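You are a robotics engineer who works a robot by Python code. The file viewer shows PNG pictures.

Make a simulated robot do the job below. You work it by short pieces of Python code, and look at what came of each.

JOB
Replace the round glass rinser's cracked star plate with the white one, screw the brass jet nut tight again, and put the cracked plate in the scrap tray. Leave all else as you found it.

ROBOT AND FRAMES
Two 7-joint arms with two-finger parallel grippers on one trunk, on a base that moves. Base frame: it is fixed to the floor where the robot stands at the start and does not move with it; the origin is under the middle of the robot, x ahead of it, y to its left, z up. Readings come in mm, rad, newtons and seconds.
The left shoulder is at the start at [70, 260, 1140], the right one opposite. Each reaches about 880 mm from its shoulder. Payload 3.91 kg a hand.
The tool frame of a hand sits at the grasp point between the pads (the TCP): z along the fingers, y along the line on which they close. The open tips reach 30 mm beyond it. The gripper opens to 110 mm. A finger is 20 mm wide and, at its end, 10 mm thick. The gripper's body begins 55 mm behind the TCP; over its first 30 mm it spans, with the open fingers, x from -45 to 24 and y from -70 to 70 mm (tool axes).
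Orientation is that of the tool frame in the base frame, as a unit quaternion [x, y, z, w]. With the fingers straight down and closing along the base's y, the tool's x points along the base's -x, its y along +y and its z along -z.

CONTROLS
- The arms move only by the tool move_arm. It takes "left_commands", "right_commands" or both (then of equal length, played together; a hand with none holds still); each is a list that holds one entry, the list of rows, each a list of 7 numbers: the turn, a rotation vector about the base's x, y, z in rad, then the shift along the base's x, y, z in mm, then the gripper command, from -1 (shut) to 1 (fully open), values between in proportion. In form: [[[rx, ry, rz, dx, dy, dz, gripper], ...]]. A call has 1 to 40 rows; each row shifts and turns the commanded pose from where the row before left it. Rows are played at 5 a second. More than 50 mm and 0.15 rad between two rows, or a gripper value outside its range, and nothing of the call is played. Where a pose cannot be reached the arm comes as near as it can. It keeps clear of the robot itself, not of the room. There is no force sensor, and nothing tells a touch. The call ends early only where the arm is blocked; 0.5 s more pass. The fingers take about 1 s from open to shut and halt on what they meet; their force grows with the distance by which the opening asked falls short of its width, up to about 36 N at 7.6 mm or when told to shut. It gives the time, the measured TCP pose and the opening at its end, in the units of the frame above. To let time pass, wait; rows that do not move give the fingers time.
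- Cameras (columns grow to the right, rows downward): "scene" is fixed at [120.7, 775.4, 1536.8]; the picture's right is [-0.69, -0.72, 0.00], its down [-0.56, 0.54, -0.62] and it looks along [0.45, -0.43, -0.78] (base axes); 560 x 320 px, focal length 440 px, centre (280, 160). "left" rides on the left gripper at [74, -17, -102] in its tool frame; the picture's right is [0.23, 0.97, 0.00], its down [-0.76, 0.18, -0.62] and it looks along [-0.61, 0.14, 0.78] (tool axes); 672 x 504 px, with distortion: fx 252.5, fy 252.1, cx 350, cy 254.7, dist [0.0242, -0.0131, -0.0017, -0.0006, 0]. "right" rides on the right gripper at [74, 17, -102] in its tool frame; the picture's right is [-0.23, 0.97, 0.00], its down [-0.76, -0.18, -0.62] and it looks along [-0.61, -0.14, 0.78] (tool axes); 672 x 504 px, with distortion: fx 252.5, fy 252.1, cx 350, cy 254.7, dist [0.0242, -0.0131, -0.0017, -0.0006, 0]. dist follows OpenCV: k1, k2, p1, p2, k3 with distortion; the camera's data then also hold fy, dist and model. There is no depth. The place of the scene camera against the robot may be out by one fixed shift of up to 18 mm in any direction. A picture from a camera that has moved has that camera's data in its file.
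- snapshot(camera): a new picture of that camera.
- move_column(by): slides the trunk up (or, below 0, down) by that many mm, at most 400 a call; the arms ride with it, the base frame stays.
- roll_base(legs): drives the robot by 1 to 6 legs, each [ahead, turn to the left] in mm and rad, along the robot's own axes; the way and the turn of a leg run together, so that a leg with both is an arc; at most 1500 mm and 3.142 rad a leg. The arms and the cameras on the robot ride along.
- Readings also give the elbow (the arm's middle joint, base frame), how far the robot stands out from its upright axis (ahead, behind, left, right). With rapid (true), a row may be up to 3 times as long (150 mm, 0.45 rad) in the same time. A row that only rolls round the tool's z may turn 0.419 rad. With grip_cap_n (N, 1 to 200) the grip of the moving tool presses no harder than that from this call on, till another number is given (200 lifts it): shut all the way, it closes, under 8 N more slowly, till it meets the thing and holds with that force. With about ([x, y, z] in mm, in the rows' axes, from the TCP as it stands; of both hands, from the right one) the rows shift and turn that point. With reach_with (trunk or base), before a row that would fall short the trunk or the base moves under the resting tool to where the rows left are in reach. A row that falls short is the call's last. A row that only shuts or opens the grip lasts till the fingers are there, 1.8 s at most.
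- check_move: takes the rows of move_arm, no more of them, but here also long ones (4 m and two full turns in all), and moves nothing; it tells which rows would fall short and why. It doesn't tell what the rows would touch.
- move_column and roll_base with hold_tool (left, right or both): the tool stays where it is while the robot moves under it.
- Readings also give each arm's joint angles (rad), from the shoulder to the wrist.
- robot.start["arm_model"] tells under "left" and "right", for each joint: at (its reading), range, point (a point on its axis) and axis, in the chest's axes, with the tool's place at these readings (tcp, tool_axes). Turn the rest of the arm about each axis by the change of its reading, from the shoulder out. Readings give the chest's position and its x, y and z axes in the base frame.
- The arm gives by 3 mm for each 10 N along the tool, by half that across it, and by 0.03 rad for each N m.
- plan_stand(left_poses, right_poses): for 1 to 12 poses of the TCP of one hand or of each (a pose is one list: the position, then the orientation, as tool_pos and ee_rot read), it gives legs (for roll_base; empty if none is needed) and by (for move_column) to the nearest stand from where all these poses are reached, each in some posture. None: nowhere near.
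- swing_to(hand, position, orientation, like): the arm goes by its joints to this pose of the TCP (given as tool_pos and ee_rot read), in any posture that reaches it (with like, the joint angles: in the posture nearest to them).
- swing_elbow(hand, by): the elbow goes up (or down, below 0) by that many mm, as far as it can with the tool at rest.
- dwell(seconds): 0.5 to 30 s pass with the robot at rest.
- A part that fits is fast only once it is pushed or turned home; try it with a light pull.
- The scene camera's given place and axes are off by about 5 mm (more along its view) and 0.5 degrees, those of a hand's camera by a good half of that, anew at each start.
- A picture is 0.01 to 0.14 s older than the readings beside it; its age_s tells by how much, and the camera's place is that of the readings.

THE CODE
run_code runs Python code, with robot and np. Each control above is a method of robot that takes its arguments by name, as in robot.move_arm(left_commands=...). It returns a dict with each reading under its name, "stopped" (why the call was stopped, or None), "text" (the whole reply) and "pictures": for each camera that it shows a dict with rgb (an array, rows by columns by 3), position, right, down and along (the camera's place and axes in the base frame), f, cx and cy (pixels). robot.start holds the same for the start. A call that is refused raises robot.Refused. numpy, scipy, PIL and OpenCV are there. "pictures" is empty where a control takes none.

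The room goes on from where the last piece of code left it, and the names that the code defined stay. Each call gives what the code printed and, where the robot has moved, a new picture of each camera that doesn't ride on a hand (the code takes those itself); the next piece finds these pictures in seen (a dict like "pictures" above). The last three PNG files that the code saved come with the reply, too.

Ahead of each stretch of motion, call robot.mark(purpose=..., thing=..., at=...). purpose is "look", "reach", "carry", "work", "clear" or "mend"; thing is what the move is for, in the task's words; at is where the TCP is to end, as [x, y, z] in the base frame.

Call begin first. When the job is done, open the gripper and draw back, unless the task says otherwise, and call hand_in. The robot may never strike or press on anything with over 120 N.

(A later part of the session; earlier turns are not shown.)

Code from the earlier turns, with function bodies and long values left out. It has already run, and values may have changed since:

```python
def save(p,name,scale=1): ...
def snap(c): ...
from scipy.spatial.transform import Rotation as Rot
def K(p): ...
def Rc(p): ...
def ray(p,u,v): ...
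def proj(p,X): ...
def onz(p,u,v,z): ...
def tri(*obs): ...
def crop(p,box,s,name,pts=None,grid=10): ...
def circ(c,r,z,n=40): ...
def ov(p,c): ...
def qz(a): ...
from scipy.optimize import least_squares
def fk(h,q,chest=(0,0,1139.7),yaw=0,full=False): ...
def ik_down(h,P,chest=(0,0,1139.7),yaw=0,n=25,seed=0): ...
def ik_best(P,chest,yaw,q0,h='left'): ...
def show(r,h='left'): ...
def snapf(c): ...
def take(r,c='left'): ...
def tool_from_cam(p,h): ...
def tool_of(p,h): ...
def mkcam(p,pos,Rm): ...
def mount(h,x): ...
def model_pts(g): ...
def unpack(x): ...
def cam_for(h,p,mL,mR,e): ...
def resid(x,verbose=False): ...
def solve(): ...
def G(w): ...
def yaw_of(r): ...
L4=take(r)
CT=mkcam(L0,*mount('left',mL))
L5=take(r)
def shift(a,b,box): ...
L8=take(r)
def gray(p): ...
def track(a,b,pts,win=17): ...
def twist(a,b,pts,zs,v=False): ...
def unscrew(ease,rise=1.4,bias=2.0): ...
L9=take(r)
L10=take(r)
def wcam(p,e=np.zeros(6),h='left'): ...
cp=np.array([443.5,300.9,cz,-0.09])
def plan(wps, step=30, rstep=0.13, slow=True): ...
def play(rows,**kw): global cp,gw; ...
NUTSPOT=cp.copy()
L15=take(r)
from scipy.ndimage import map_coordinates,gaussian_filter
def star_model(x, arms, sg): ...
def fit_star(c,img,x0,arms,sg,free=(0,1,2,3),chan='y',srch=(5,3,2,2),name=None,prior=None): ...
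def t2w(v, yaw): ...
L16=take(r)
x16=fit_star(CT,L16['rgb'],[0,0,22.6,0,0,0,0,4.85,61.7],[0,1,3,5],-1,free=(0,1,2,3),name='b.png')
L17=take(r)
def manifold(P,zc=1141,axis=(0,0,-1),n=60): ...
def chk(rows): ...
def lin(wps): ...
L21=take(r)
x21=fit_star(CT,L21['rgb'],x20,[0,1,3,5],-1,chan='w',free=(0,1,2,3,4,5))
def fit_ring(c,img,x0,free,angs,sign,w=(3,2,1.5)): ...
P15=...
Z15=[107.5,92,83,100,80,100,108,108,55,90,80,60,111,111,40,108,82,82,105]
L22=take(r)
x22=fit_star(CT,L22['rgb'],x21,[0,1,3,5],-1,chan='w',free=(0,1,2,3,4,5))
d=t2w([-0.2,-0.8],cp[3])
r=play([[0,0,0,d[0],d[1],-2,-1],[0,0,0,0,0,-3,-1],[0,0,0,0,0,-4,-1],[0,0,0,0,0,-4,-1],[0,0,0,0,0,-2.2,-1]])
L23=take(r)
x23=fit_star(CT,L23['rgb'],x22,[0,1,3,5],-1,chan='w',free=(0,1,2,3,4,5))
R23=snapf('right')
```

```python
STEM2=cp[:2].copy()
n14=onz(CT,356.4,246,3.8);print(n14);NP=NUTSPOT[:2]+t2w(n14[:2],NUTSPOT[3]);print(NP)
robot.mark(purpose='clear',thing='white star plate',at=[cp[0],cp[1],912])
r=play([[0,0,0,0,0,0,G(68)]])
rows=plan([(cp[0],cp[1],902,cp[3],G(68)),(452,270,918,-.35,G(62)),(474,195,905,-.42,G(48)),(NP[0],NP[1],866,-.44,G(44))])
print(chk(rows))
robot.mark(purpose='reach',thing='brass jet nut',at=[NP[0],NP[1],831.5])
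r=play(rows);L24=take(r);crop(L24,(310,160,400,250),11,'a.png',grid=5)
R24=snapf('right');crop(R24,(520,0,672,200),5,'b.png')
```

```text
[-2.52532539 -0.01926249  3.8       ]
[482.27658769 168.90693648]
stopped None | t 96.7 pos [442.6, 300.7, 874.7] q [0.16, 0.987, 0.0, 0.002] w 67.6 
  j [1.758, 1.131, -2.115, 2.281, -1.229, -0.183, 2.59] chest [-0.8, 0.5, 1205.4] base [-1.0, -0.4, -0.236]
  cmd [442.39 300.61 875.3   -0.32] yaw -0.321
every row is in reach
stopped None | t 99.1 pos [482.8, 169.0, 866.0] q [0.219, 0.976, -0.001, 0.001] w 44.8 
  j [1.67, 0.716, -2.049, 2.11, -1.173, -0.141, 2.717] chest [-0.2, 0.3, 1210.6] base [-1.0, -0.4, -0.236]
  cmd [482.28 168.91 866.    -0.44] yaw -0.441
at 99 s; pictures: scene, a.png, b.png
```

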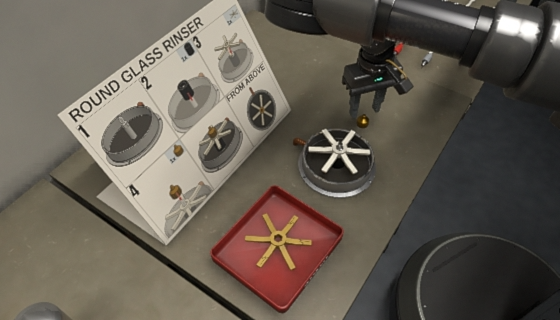

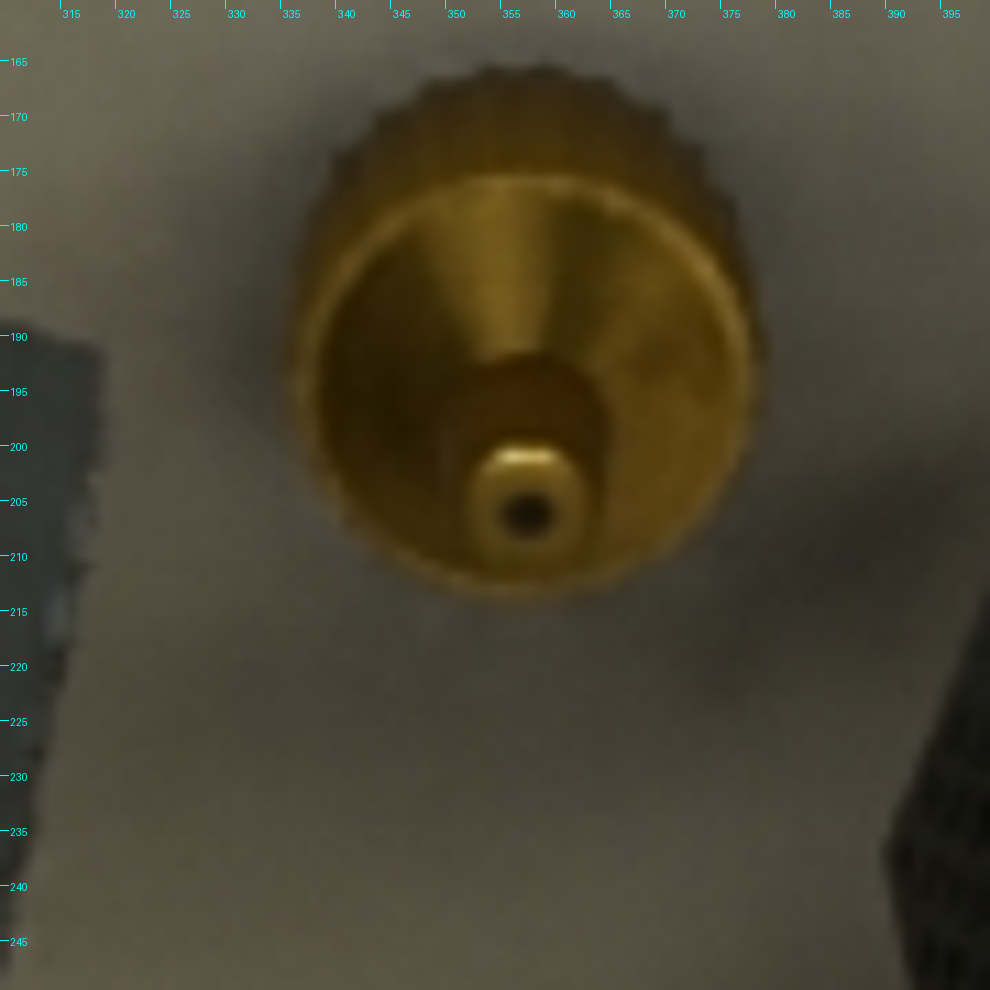

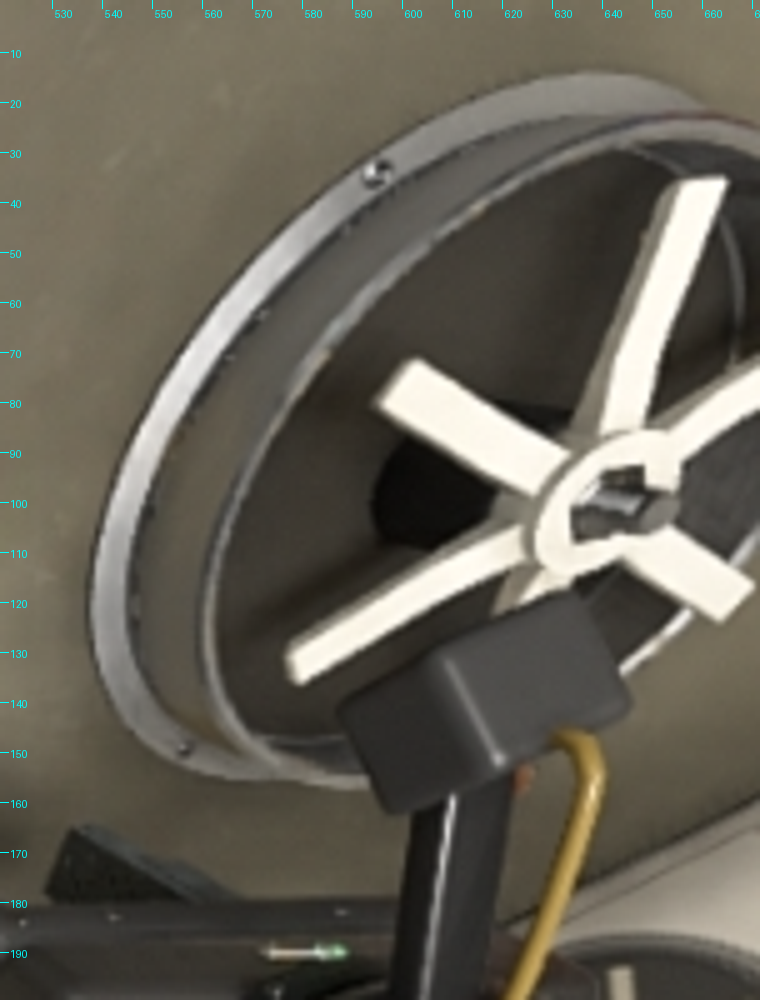

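```python
for z in (38,38.5,39,40): print(onz(CT,357.4,206.2,z).round(2))
n24=onz(CT,357.4,206.2,38.7);d=t2w(n24[:2],cp[3]);print(d)
robot.mark(purpose='reach',thing='brass jet nut',at=[cp[0]+d[0],cp[1]+d[1],831.3])
r=play([[0,0,0,d[0],d[1],-16,G(42)],[0,0,0,0,0,-13,G(38)],[0,0,0,0,0,-5.7,G(38)],[0,0,0,0,0,0,G(38)],[0,0,0,0,0,0,-1]],grip_cap_n=200)
L25=take(r);crop(L25,(320,180,395,260),13,'a.png',grid=5);crop(L4,(320,180,395,260),13,'b.png',grid=5)
```

```text
[ 1.54  0.15 38.  ]
[ 1.29  0.22 38.5 ]
[ 1.04  0.29 39.  ]
[ 0.54  0.44 40.  ]
[-0.97308376  0.73374405]
stopped None | t 100.8 pos [481.0, 170.1, 831.5] q [0.219, 0.976, -0.001, 0.001] w 26.6 
  j [1.587, 0.707, -2.061, 2.056, -1.131, -0.208, 2.67] chest [-0.1, 0.1, 1210.6] base [-1.0, -0.4, -0.236]
  cmd [481.3  169.64 831.3   -0.44] yaw -0.441
at 101 s; pictures: scene, a.png, b.png
```

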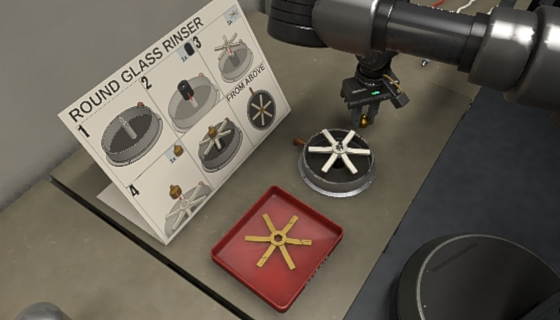

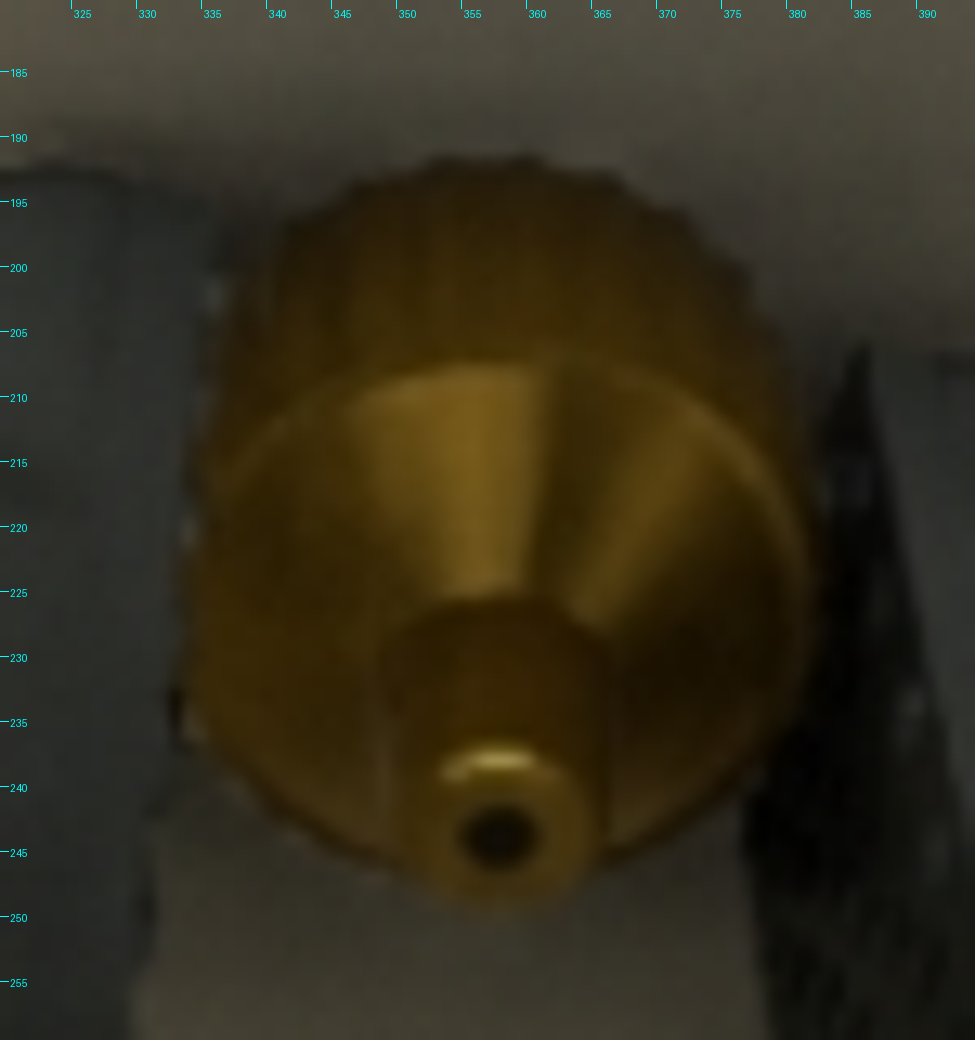

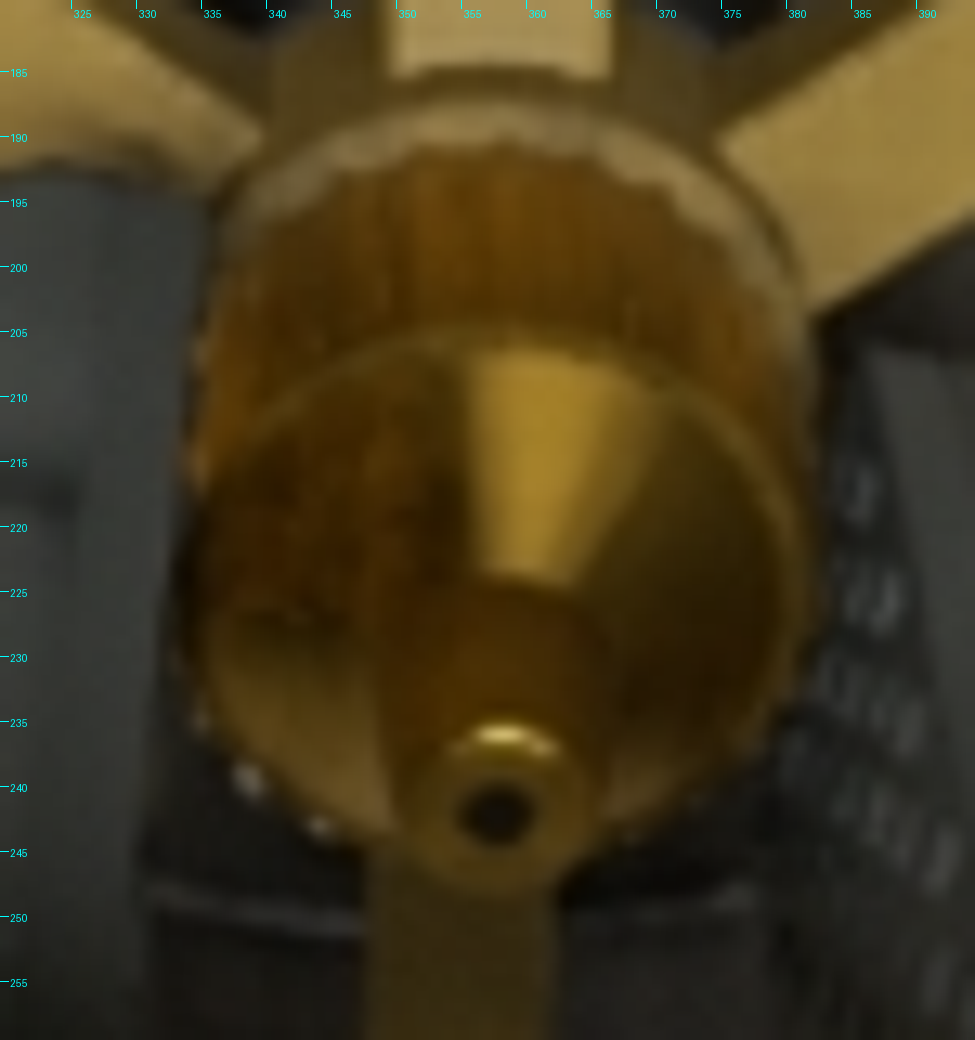

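```python
x4=fit_star(CT,L4['rgb'],[0,0,42,0.827-np.pi/3,0,0,0,4.85,61.7],[0,1,3,5],-1,name='c.png')
rows=plan([(cp[0],cp[1],850,cp[3],-1),(474,195,897,-.38,-1),(455,262,915,-.17,-1),(STEM2[0],STEM2[1],912,-.06,-1)])
print(chk(rows))
robot.mark(purpose='carry',thing='brass jet nut',at=[STEM2[0],STEM2[1],895])
r=play(rows);L26=take(r)
x26=fit_star(CT,L26['rgb'],[0,0,61.8,-(cp[3]+0.319)*-1,0,0,0,4.85,61.7],[0,1,5,4],-1,chan='w',name='a.png')
crop(L26,(320,165,395,260),11,'b.png',grid=5);print('nut',shift(L25,L26,(350,236,366,251)))
```

```text
fit [ 0.157  0.094 42.214 -0.216  0.     0.     0.     4.85  61.7  ] n 72 med 0.14
every row is in reach
stopped None | t 103.1 pos [442.6, 301.3, 913.2] q [0.032, 0.999, -0.002, 0.0] w 26.6 
  j [1.859, 1.15, -2.086, 2.328, -1.302, -0.086, 2.885] chest [-0.0, 0.1, 1207.3] base [-1.0, -0.4, -0.236]
  cmd [442.39 300.61 912.    -0.06] yaw -0.064
fit [-0.744  0.642 62.519  0.251  0.     0.     0.     4.85  61.7  ] n 80 med 0.1
nut (array([0.3 , 0.22], dtype=float32), 0.584)
at 103 s; pictures: scene, c.png, a.png, b.png
```

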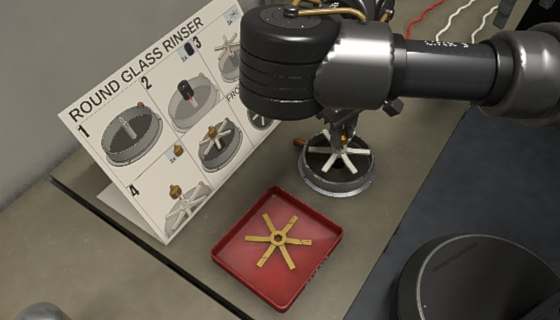

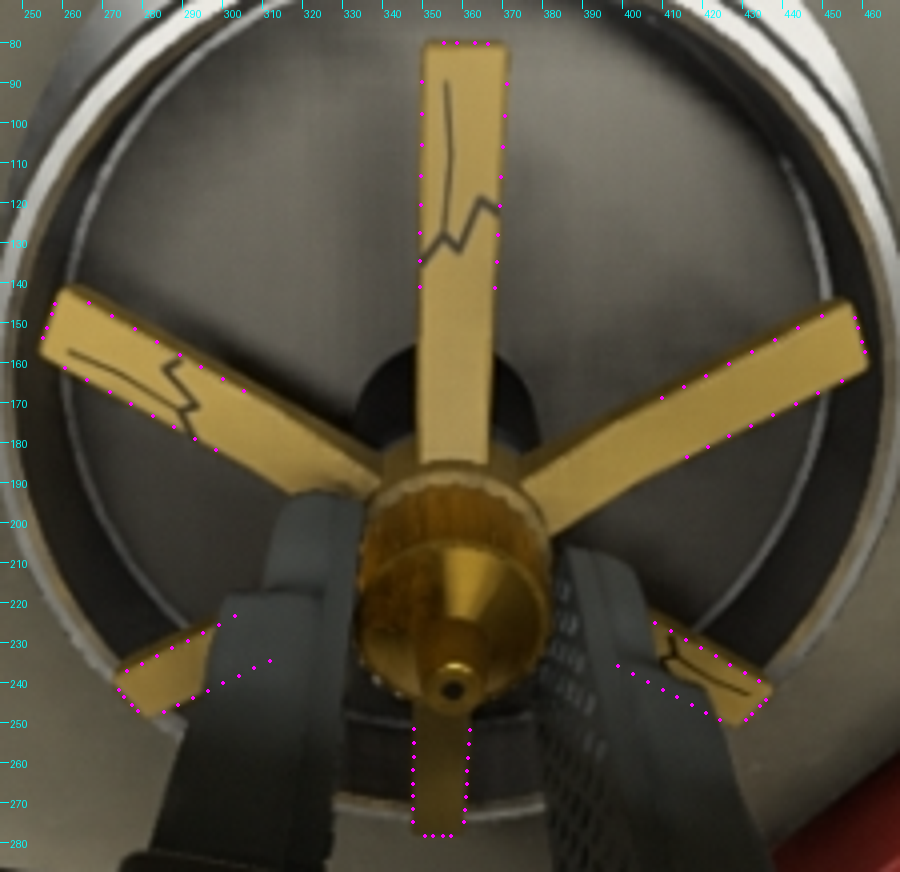

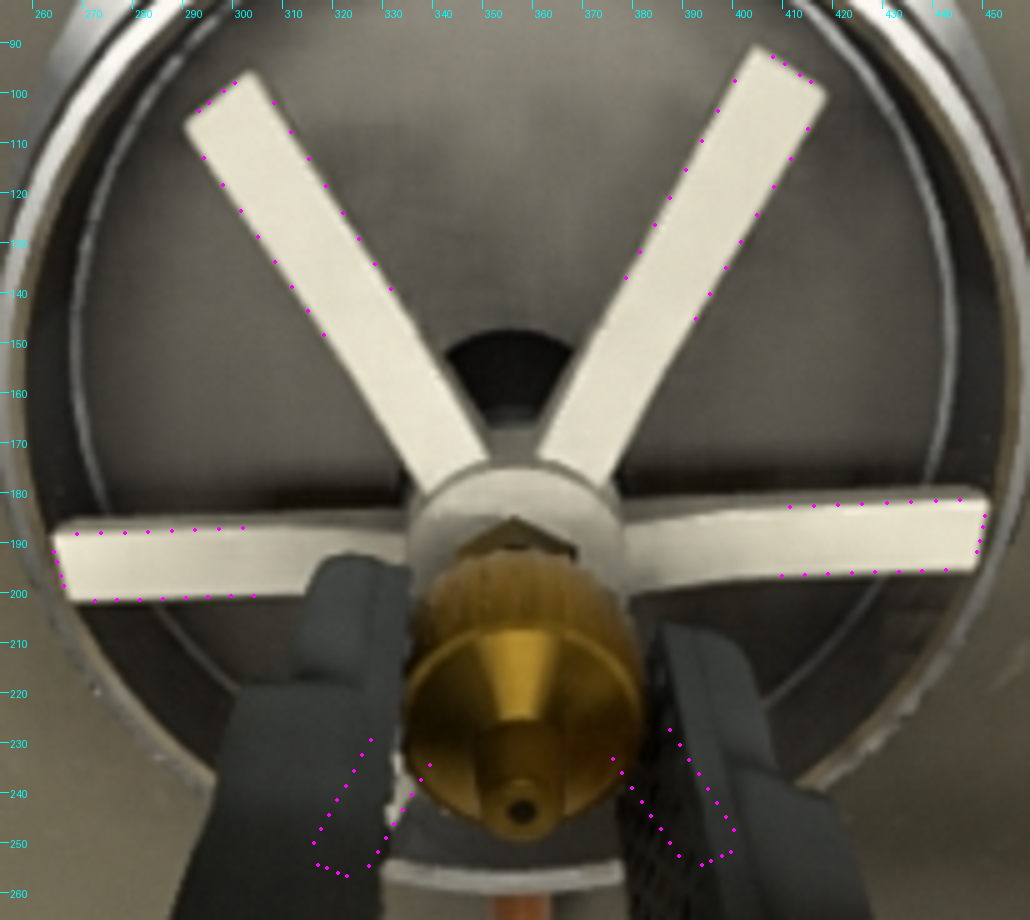

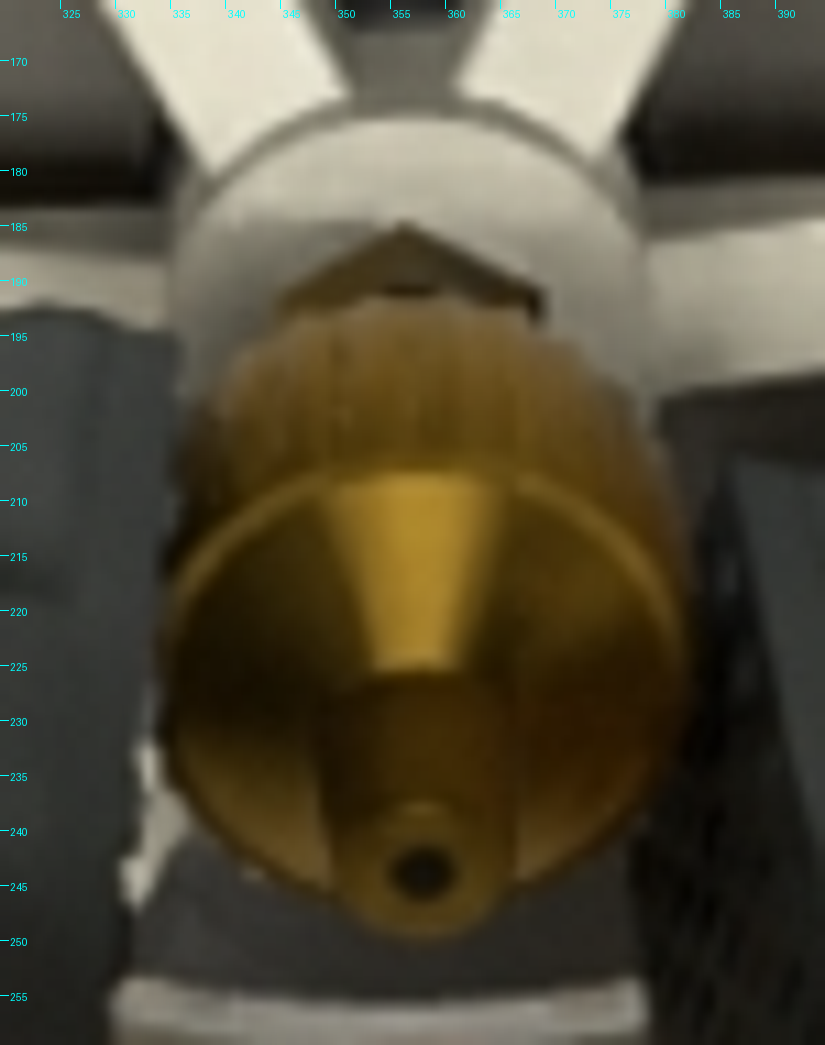

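```python
d=t2w([-0.5,0.35],cp[3])
robot.mark(purpose='carry',thing='brass jet nut',at=[cp[0]+d[0],cp[1]+d[1],894])
r=play([[0,0,0,d[0],d[1],-4,-1],[0,0,0,0,0,-3,-1],[0,0,0,0,0,-3,-1],[0,0,0,0,0,-3,-1]]);L27=take(r)
def tip_px(p,c=(357.8,243)):
    I=gaussian_filter(p['rgb'].astype(float)[...,:2].mean(2),0.7);x0,y0=int(c[0])-6,int(c[1])-6
    W=I[y0:y0+13,x0:x0+13];iy,ix=np.unravel_index(W.argmin(),W.shape);iy+=y0;ix+=x0
    W=I[iy-3:iy+4,ix-3:ix+4];th=(W.min()+np.median(np.r_[W[0],W[-1],W[:,0],W[:,-1]]))/2+2;w=np.clip(th-W,0,None)
    yy,xx=np.mgrid[-3:4,-3:4];return np.array([ix+(w*xx).sum()/w.sum(),iy+(w*yy).sum()/w.sum()])
def gap(p,x0,chan='w',arms=(0,1,5,4)):
    x=fit_star(CT,p['rgb'],x0,list(arms),-1,chan=chan);t=tip_px(p)
    o,rr=ray(CT,*t);s=((x[:2]-o[:2])@rr[:2])/(rr[:2]@rr[:2]);X=o+s*rr
    print('  tip px',t.round(2),'tip if on plate axis',X.round(2),'tip over arms',round(x[2]-X[2],2));return x
gap(L4,x4,'y',(0,1,3,5))
x0=x26.copy();x0[:3]=[-.2,.3,49.5];x27=gap(L27,x0)
crop(L27,(320,165,395,260),11,'b.png',grid=5)
```

```text
stopped None | t 104.2 pos [443.6, 301.9, 900.4] q [0.032, 0.999, -0.002, 0.0] w 26.6 
  j [1.819, 1.147, -2.093, 2.309, -1.278, -0.12, 2.868] chest [0.2, -0.1, 1207.3] base [-1.0, -0.4, -0.236]
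  cmd [442.91 300.93 899.    -0.06] yaw -0.064
fit [ 0.153  0.101 42.221 -0.216  0.     0.     0.     4.85  61.7  ] n 72 med 0.15
  tip px [364.86 248.25] tip if on plate axis [ 1.15  3.05 -1.85] tip over arms 44.07
fit [-0.364  0.447 49.097  0.25   0.     0.     0.     4.85  61.7  ] n 80 med 0.1
  tip px [358.01 243.81] tip if on plate axis [-0.42  0.24  2.91] tip over arms 46.19
at 104 s; pictures: scene, b.png
```

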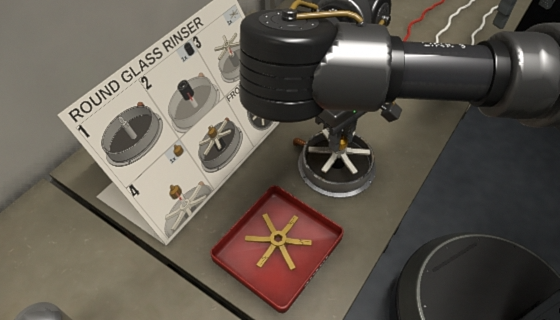

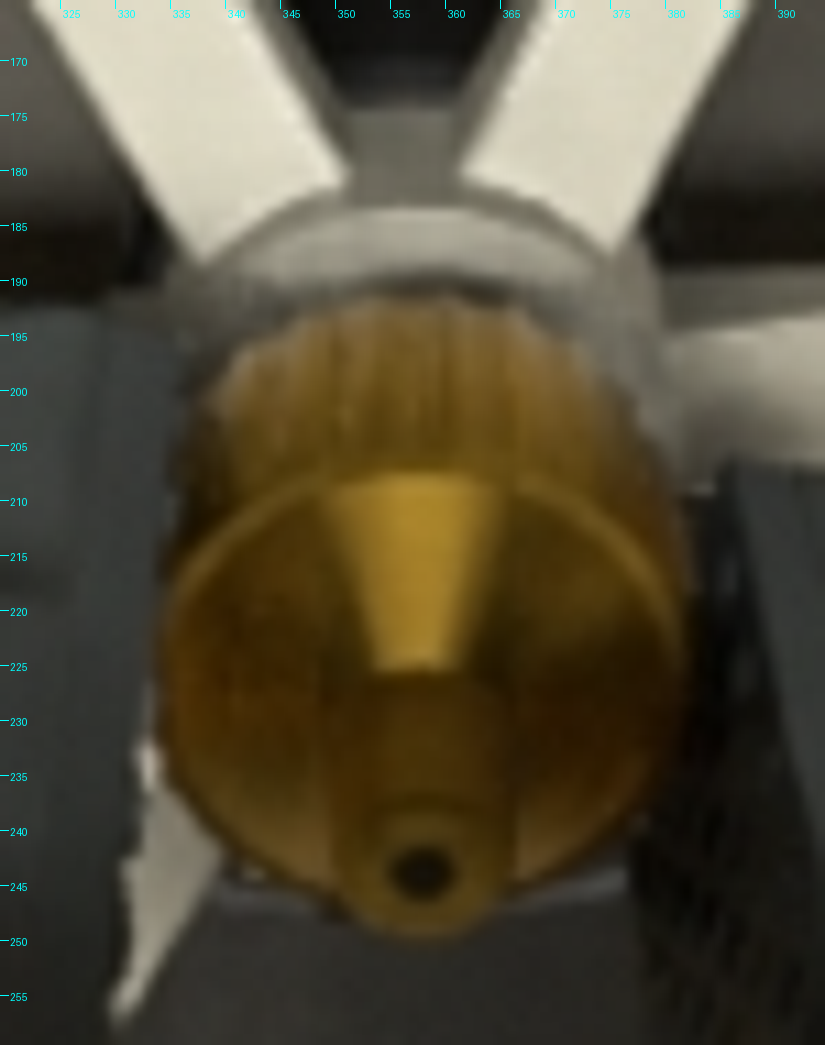

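```python
def tip_px(p,c=(357.8,242.7)):
    I0=np.log(p['rgb'].astype(float)[...,:2].mean(2)+8);I=gaussian_filter(I0,1.2)-gaussian_filter(I0,3);x0,y0=int(round(c[0]))-4,int(round(c[1]))-4
    W=I[y0:y0+9,x0:x0+9];iy,ix=np.unravel_index(W.argmin(),W.shape);iy+=y0;ix+=x0
    f=lambda a,b,c_: .5*(a-c_)/(a-2*b+c_)
    return np.array([ix+f(*I[iy,ix-1:ix+2]),iy+f(*I[iy-1:iy+2,ix])])
gap(L4,x4,'y',(0,1,3,5))
for p,z in ((L5,44),(L8,45.8),(L9,46),(L10,47.5)): gap(p,[0,0,z,0.23,0,0,0,4.85,61.7],'y')
gap(L27,x27)
robot.mark(purpose='work',thing='brass jet nut',at=[cp[0],cp[1],893.4])
n=20
rows=[[0,0,0,0,0,-2.3,-1],[0,0,0,0,0,-2.1,-1],[0,0,-.1,0,0,0,-1],[0,0,-.18,0,0,0,-1]]+[[0,0,-5.4/n,0,0,-1.1/n,-1]]*n
r=play(rows,rapid=True);L28=take(r)
x28=gap(L28,[0,0,45,0.25+0.603-np.pi/3,0,0,0,4.85,61.7],arms=(0,1,3,5))
crop(L28,(320,165,395,260),11,'b.png',grid=5)
```

```text
fit [ 0.153  0.101 42.221 -0.216  0.     0.     0.     4.85  61.7  ] n 72 med 0.15
  tip px [357.82 242.08] tip if on plate axis [0.13 0.02 3.53] tip over arms 38.69
fit [ 0.158  0.066 43.596  0.227  0.     0.     0.     4.85  61.7  ] n 80 med 0.1
  tip px [357.81 242.11] tip if on plate axis [0.14 0.01 3.49] tip over arms 40.11
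fit [ 0.674  0.156 45.457  0.232  0.     0.     0.     4.85  61.7  ] n 80 med 0.11
  tip px [357.87 240.76] tip if on plate axis [ 0.61 -0.07  3.95] tip over arms 41.51
fit [ 0.895  0.142 45.511  0.234  0.     0.     0.     4.85  61.7  ] n 80 med 0.14
  tip px [358.04 242.06] tip if on plate axis [ 0.83 -0.07  2.56] tip over arms 42.95
fit [ 0.837  0.129 47.206  0.231  0.     0.     0.     4.85  61.7  ] n 80 med 0.1
  tip px [358.04 241.76] tip if on plate axis [ 0.78 -0.05  2.88] tip over arms 44.33
fit [-0.366  0.445 49.104  0.25   0.     0.     0.     4.85  61.7  ] n 80 med 0.11
  tip px [357.99 243.89] tip if on plate axis [-0.43  0.23  2.85] tip over arms 46.26
stopped None | t 109.5 pos [444.9, 301.6, 896.0] q [-0.265, 0.964, -0.001, 0.003] w 26.6 
  j [1.777, 1.14, -2.087, 2.293, -1.264, -0.152, -2.827] chest [0.1, -0.1, 1214.0] base [-1.0, -0.4, -0.236]
  cmd [442.91 300.93 893.5   -5.74] yaw 0.537
fit [ 0.124  0.483 45.083 -0.197  0.     0.     0.     4.85  61.7  ] n 80 med 0.17
  tip px [357.9  243.95] tip if on plate axis [0.   0.06 2.16] tip over arms 42.92
at 109 s; pictures: scene, b.png
```

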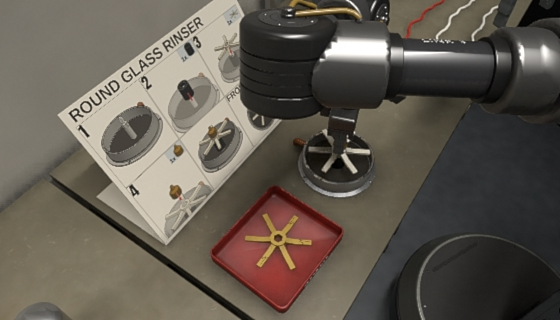

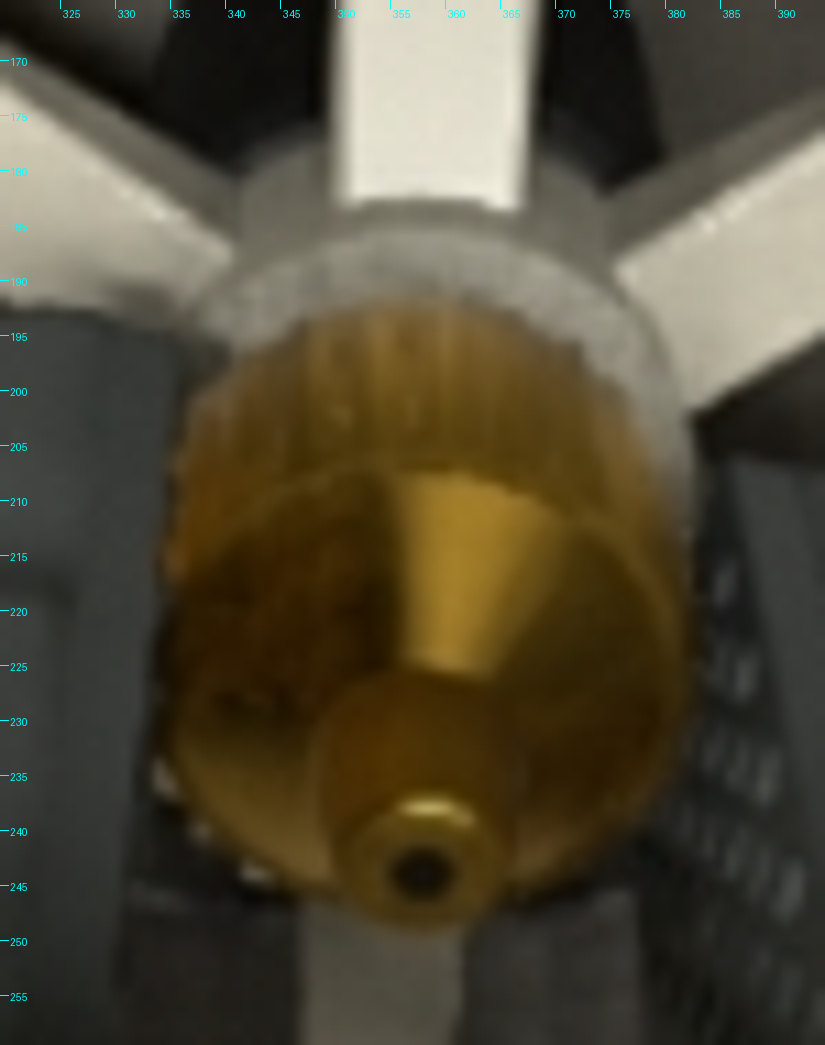

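```python
def screw(up1,up2,ang=5.68,back=5.68,n=16):
    rows=[[0,0,0,0,0,up1,G(37)],[0,0,0,0,0,0,G(37)]]+[[0,0,back/14,0,0,up2/14,G(37)]]*14+[[0,0,0,0,0,0,G(37)],[0,0,0,0,0,0,-1]]
    rows+=[[0,0,-ang/n,0,0,-ang*0.245/n,-1]]*n
    return play(rows,rapid=True)
robot.mark(purpose='work',thing='brass jet nut',at=[cp[0],cp[1],895.2])
r=screw(1.5,1.6);L29=take(r)
x0=x28.copy();x0[2]=45.3;x29=gap(L29,x0,arms=(0,1,3,5))
crop(L29,(320,165,395,260),11,'b.png',grid=5)
```

```text
stopped None | t 116.9 pos [444.2, 301.2, 895.2] q [-0.269, 0.963, -0.001, 0.0] w 26.6 
  j [1.773, 1.14, -2.091, 2.29, -1.258, -0.155, -2.822] chest [1.9, -0.6, 1214.9] base [-1.0, -0.4, -0.236]
  cmd [442.91 300.93 895.21  -5.74] yaw 0.545
fit [-0.005  0.445 43.67  -0.19   0.     0.     0.     4.85  61.7  ] n 80 med 0.1
  tip px [357.73 244.06] tip if on plate axis [-0.13  0.01  2.24] tip over arms 41.44
at 117 s; pictures: scene, b.png
```

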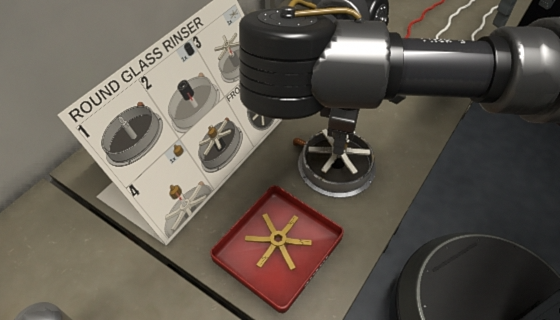

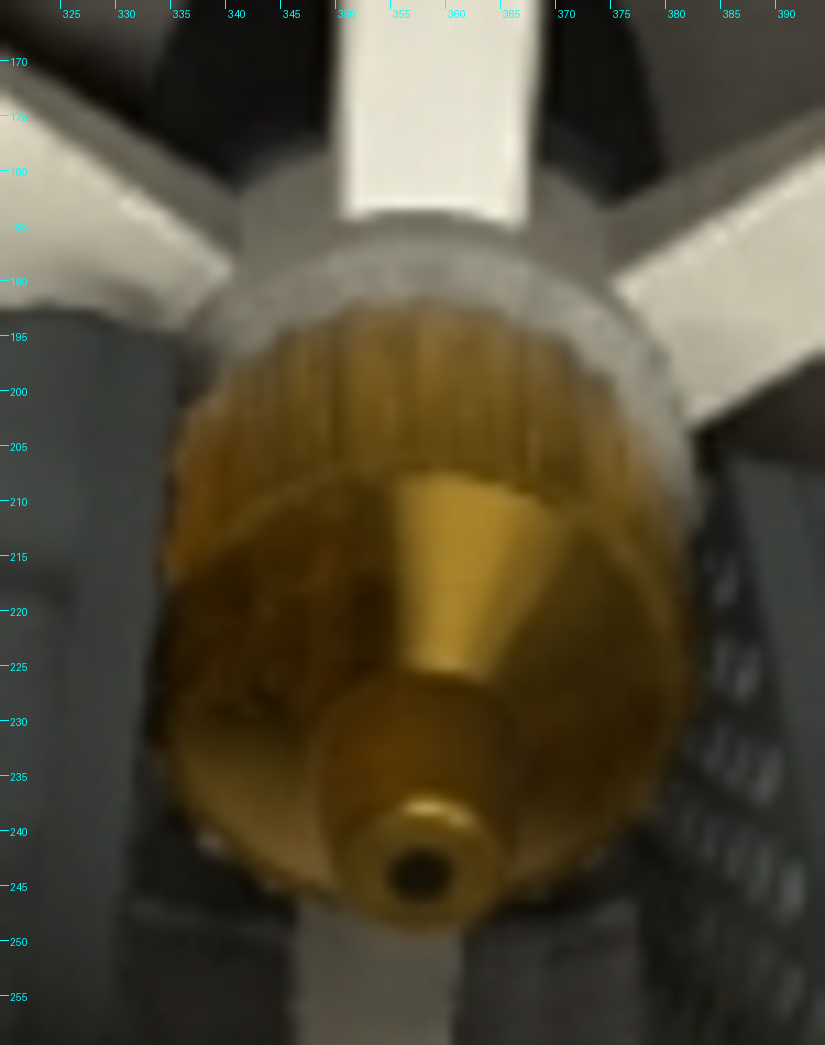

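```python
robot.mark(purpose='work',thing='brass jet nut',at=[cp[0],cp[1],894.8])
r=screw(0,1.0);L30=take(r)
x0=x29.copy();x0[2]=43.3;x30=gap(L30,x0,arms=(0,1,3,5))
crop(L30,(320,165,395,260),11,'b.png',grid=5)
```

```text
stopped None | t 125.2 pos [444.3, 301.3, 895.2] q [-0.269, 0.963, 0.0, 0.001] w 26.7 
  j [1.74, 1.14, -2.066, 2.283, -1.264, -0.168, -2.827] chest [0.3, 0.5, 1219.2] base [-1.0, -0.4, -0.236]
  cmd [442.91 300.93 894.82  -5.74] yaw 0.545
fit [ 0.094  0.403 43.77  -0.189  0.     0.     0.     4.85  61.7  ] n 80 med 0.1
  tip px [357.84 242.13] tip if on plate axis [-0.    0.06  3.69] tip over arms 40.08
at 125 s; pictures: scene, b.png
```

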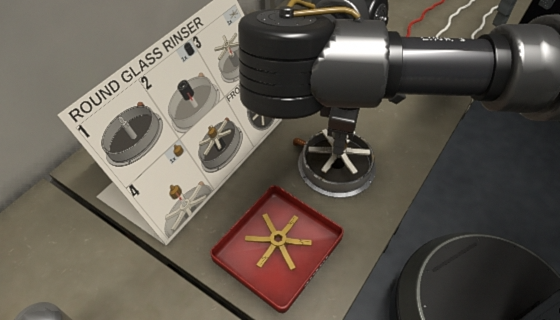

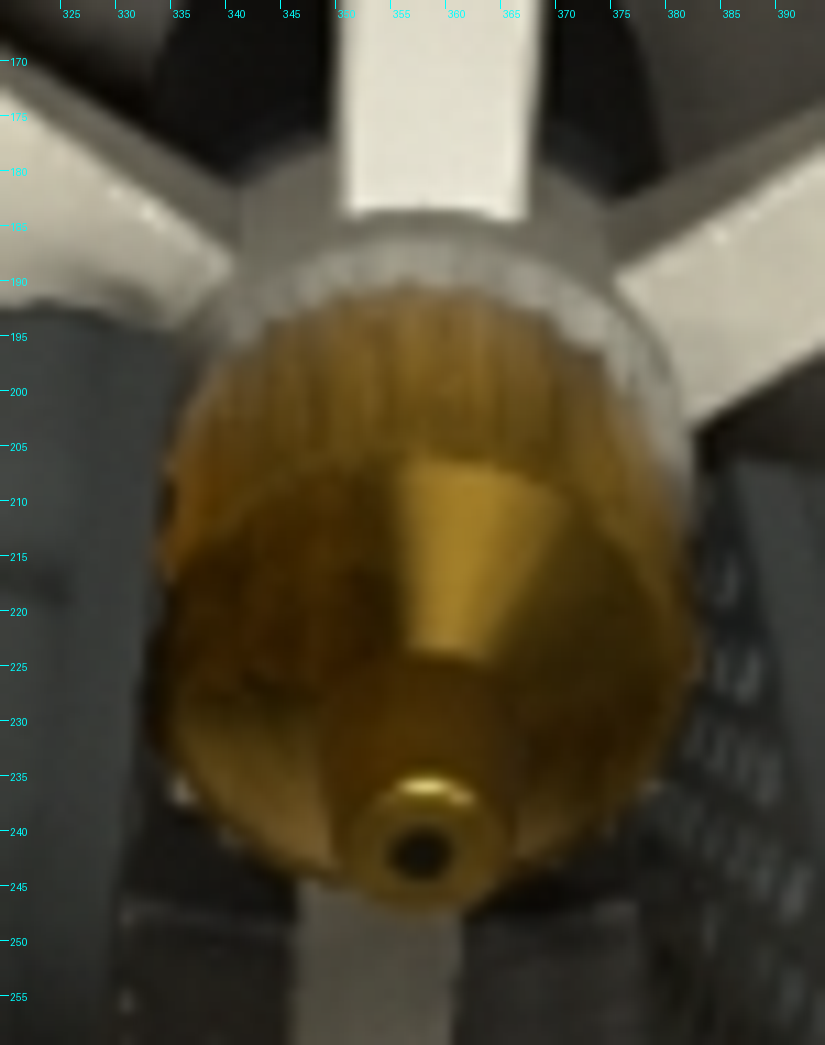

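```python
robot.mark(purpose='work',thing='brass jet nut',at=[cp[0],cp[1],893.2])
r=screw(0,-0.3,ang=4.63,n=16);L31=take(r)
x0=x30.copy();x0[2]=42.5;x31=gap(L31,x0,arms=(0,1,3,5))
print('yaw lag',(yaw_of(r)-cp[3]+np.pi)%(2*np.pi)-np.pi)
crop(L31,(320,165,395,260),11,'b.png',grid=5)
```

```text
stopped None | t 133.1 pos [444.0, 301.4, 894.5] q [0.716, -0.699, -0.001, -0.002] w 26.9 
  j [1.405, 1.173, -1.641, 2.269, -1.443, -0.192, -1.791] chest [0.2, -0.4, 1225.5] base [-1.0, -0.4, -0.236]
  cmd [442.91 300.93 893.38  -4.69] yaw 1.595
fit [-0.204  0.046 42.354 -0.187  0.     0.     0.     4.85  61.7  ] n 80 med 0.11
  tip px [357.71 243.02] tip if on plate axis [-0.2   0.04  3.21] tip over arms 39.15
yaw lag 0.0016412235507807793
at 133 s; pictures: scene, b.png
```

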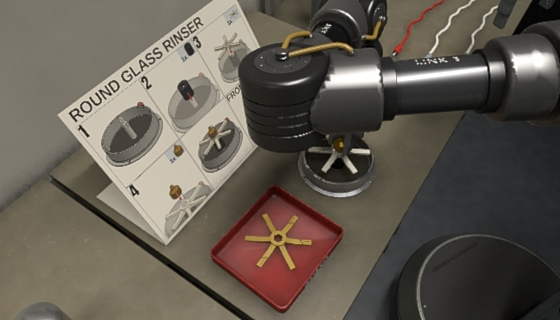

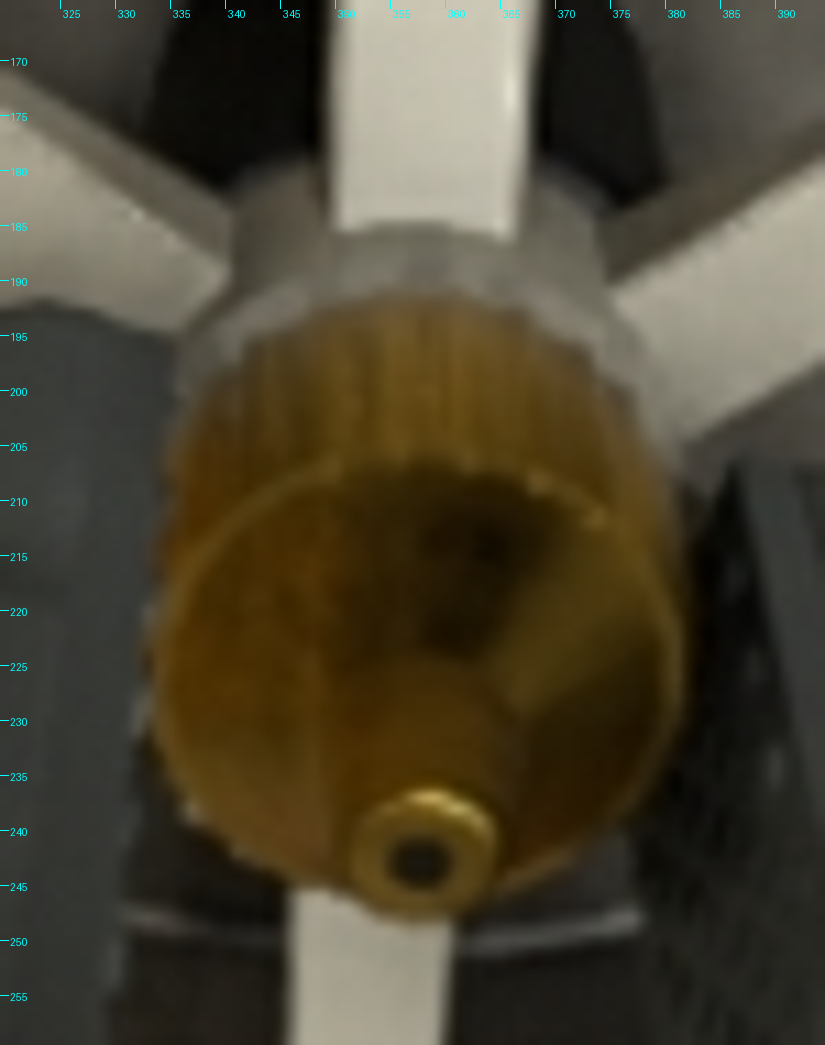

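```python
robot.mark(purpose='work',thing='brass jet nut',at=[cp[0],cp[1],893.1])
r=play([[0,0,-0.135,0,0,-0.03,-1]]*8);L32=take(r)
x0=x30.copy();x0[2]=42.2;x0[3]-=0.03;x32=gap(L32,x0,arms=(0,1,3,5))
print('yaw lag',(yaw_of(r)-cp[3]+np.pi)%(2*np.pi)-np.pi)
crop(L32,(320,165,395,260),11,'b.png',grid=5)
```

```text
stopped None | t 135.0 pos [444.3, 301.3, 894.2] q [-0.254, 0.967, -0.001, 0.002] w 26.9 
  j [1.377, 1.175, -1.602, 2.271, -1.457, -0.195, -2.871] chest [0.6, 0.0, 1225.5] base [-1.0, -0.4, -0.236]
  cmd [442.91 300.93 893.14  -5.77] yaw 0.514
fit [-0.04   0.419 42.064 -0.217  0.     0.     0.     4.85  61.7  ] n 80 med 0.15
  tip px [357.75 242.99] tip if on plate axis [-0.15  0.04  3.15] tip over arms 38.91
yaw lag 0.000550725775536165
at 135 s; pictures: scene, b.png
```

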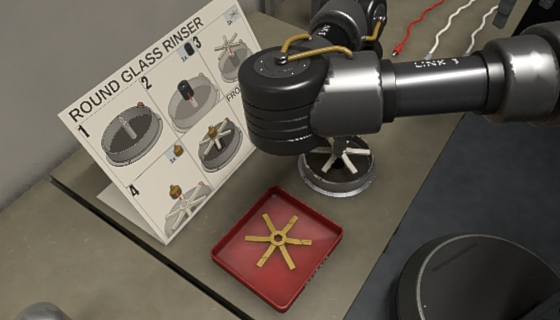

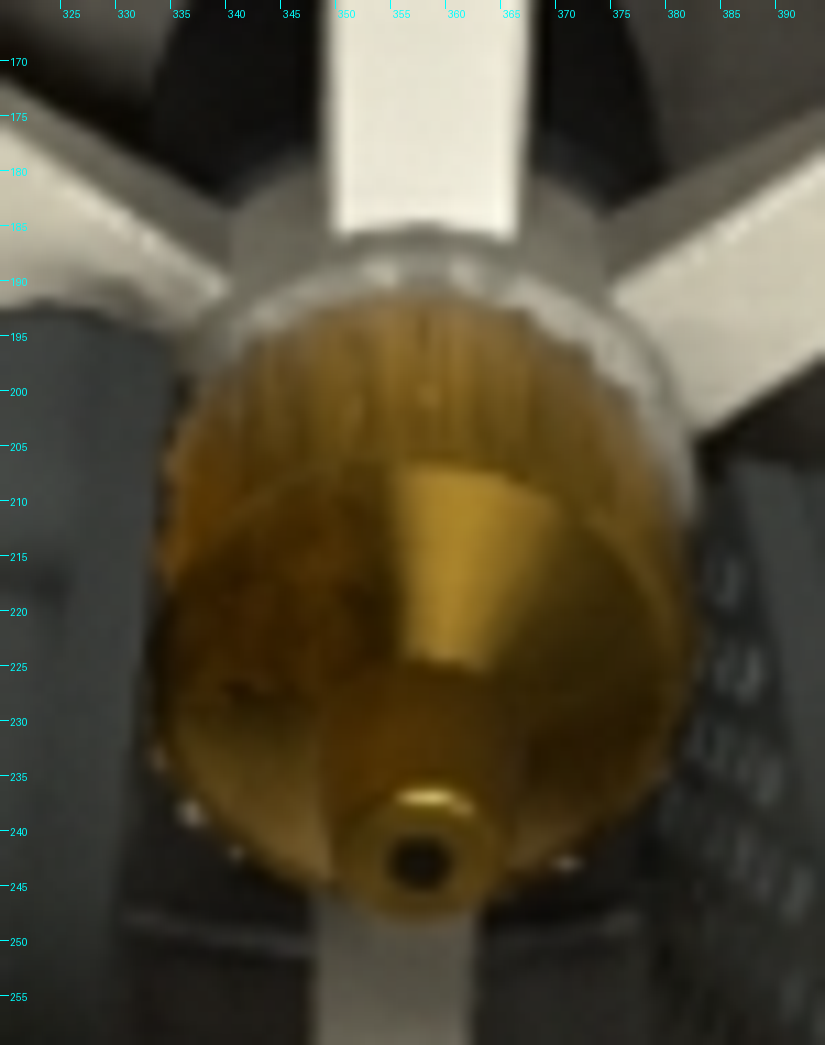

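```python
rows=[[0,0,0,0,0,0,G(37)]]+[[0,0,0.39,0,0,0,G(37)]]*8+[[0,0,0,0,0,0,G(37)],[0,0,0,0,0,0,-1]]
rows2=[[0,0,-0.13,0,0,-0.025,-1]]*8
print(chk(rows+rows2*3))
robot.mark(purpose='work',thing='brass jet nut',at=[cp[0],cp[1],893])
r=play(rows);L33=take(r);print('yaw lag',(yaw_of(r)-cp[3]+np.pi)%(2*np.pi)-np.pi)
x0=x32.copy();x0[3]+=3.12-np.pi;x33=gap(L33,x0,arms=(0,1,3,5));crop(L33,(320,165,395,260),11,'a.png',grid=5)
r=play(rows2);L34=take(r);print('yaw lag',(yaw_of(r)-cp[3]+np.pi)%(2*np.pi)-np.pi)
x0=x33.copy();x34=gap(L34,x0,arms=(0,1,3,5));crop(L34,(320,165,395,260),11,'b.png',grid=5)
```

```text
every row is in reach
stopped None | t 138.4 pos [444.5, 301.1, 892.2] q [0.969, 0.246, 0.0, 0.002] w 26.9 
  j [1.323, 1.18, -1.531, 2.265, -1.478, -0.192, 0.241] chest [0.3, -0.3, 1225.5] base [-1.0, -0.4, -0.236]
  cmd [442.91 300.93 893.14  -2.65] yaw -2.644
yaw lag 0.0056407519349415125
fit [-0.309 -0.32  41.709 -0.238  0.     0.     0.     4.85  61.7  ] n 79 med 0.2
  tip px [357.65 244.9 ] tip if on plate axis [-0.22 -0.02  1.66] tip over arms 40.05
stopped None | t 140.8 pos [444.5, 300.7, 891.9] q [0.963, -0.271, 0.0, 0.002] w 26.9 
  j [1.326, 1.176, -1.536, 2.265, -1.478, -0.194, -0.799] chest [0.4, -0.2, 1225.5] base [-1.0, -0.4, -0.236]
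  cmd [442.91 300.93 892.94  -3.69] yaw 2.593
yaw lag -0.0002261780887113929
fit [-0.975 -0.228 41.445 -0.235  0.     0.     0.     4.85  61.7  ] n 80 med 0.27
  tip px [357.45 245.42] tip if on plate axis [-0.89  0.07  2.15] tip over arms 39.29
at 141 s; pictures: scene, a.png, b.png
```

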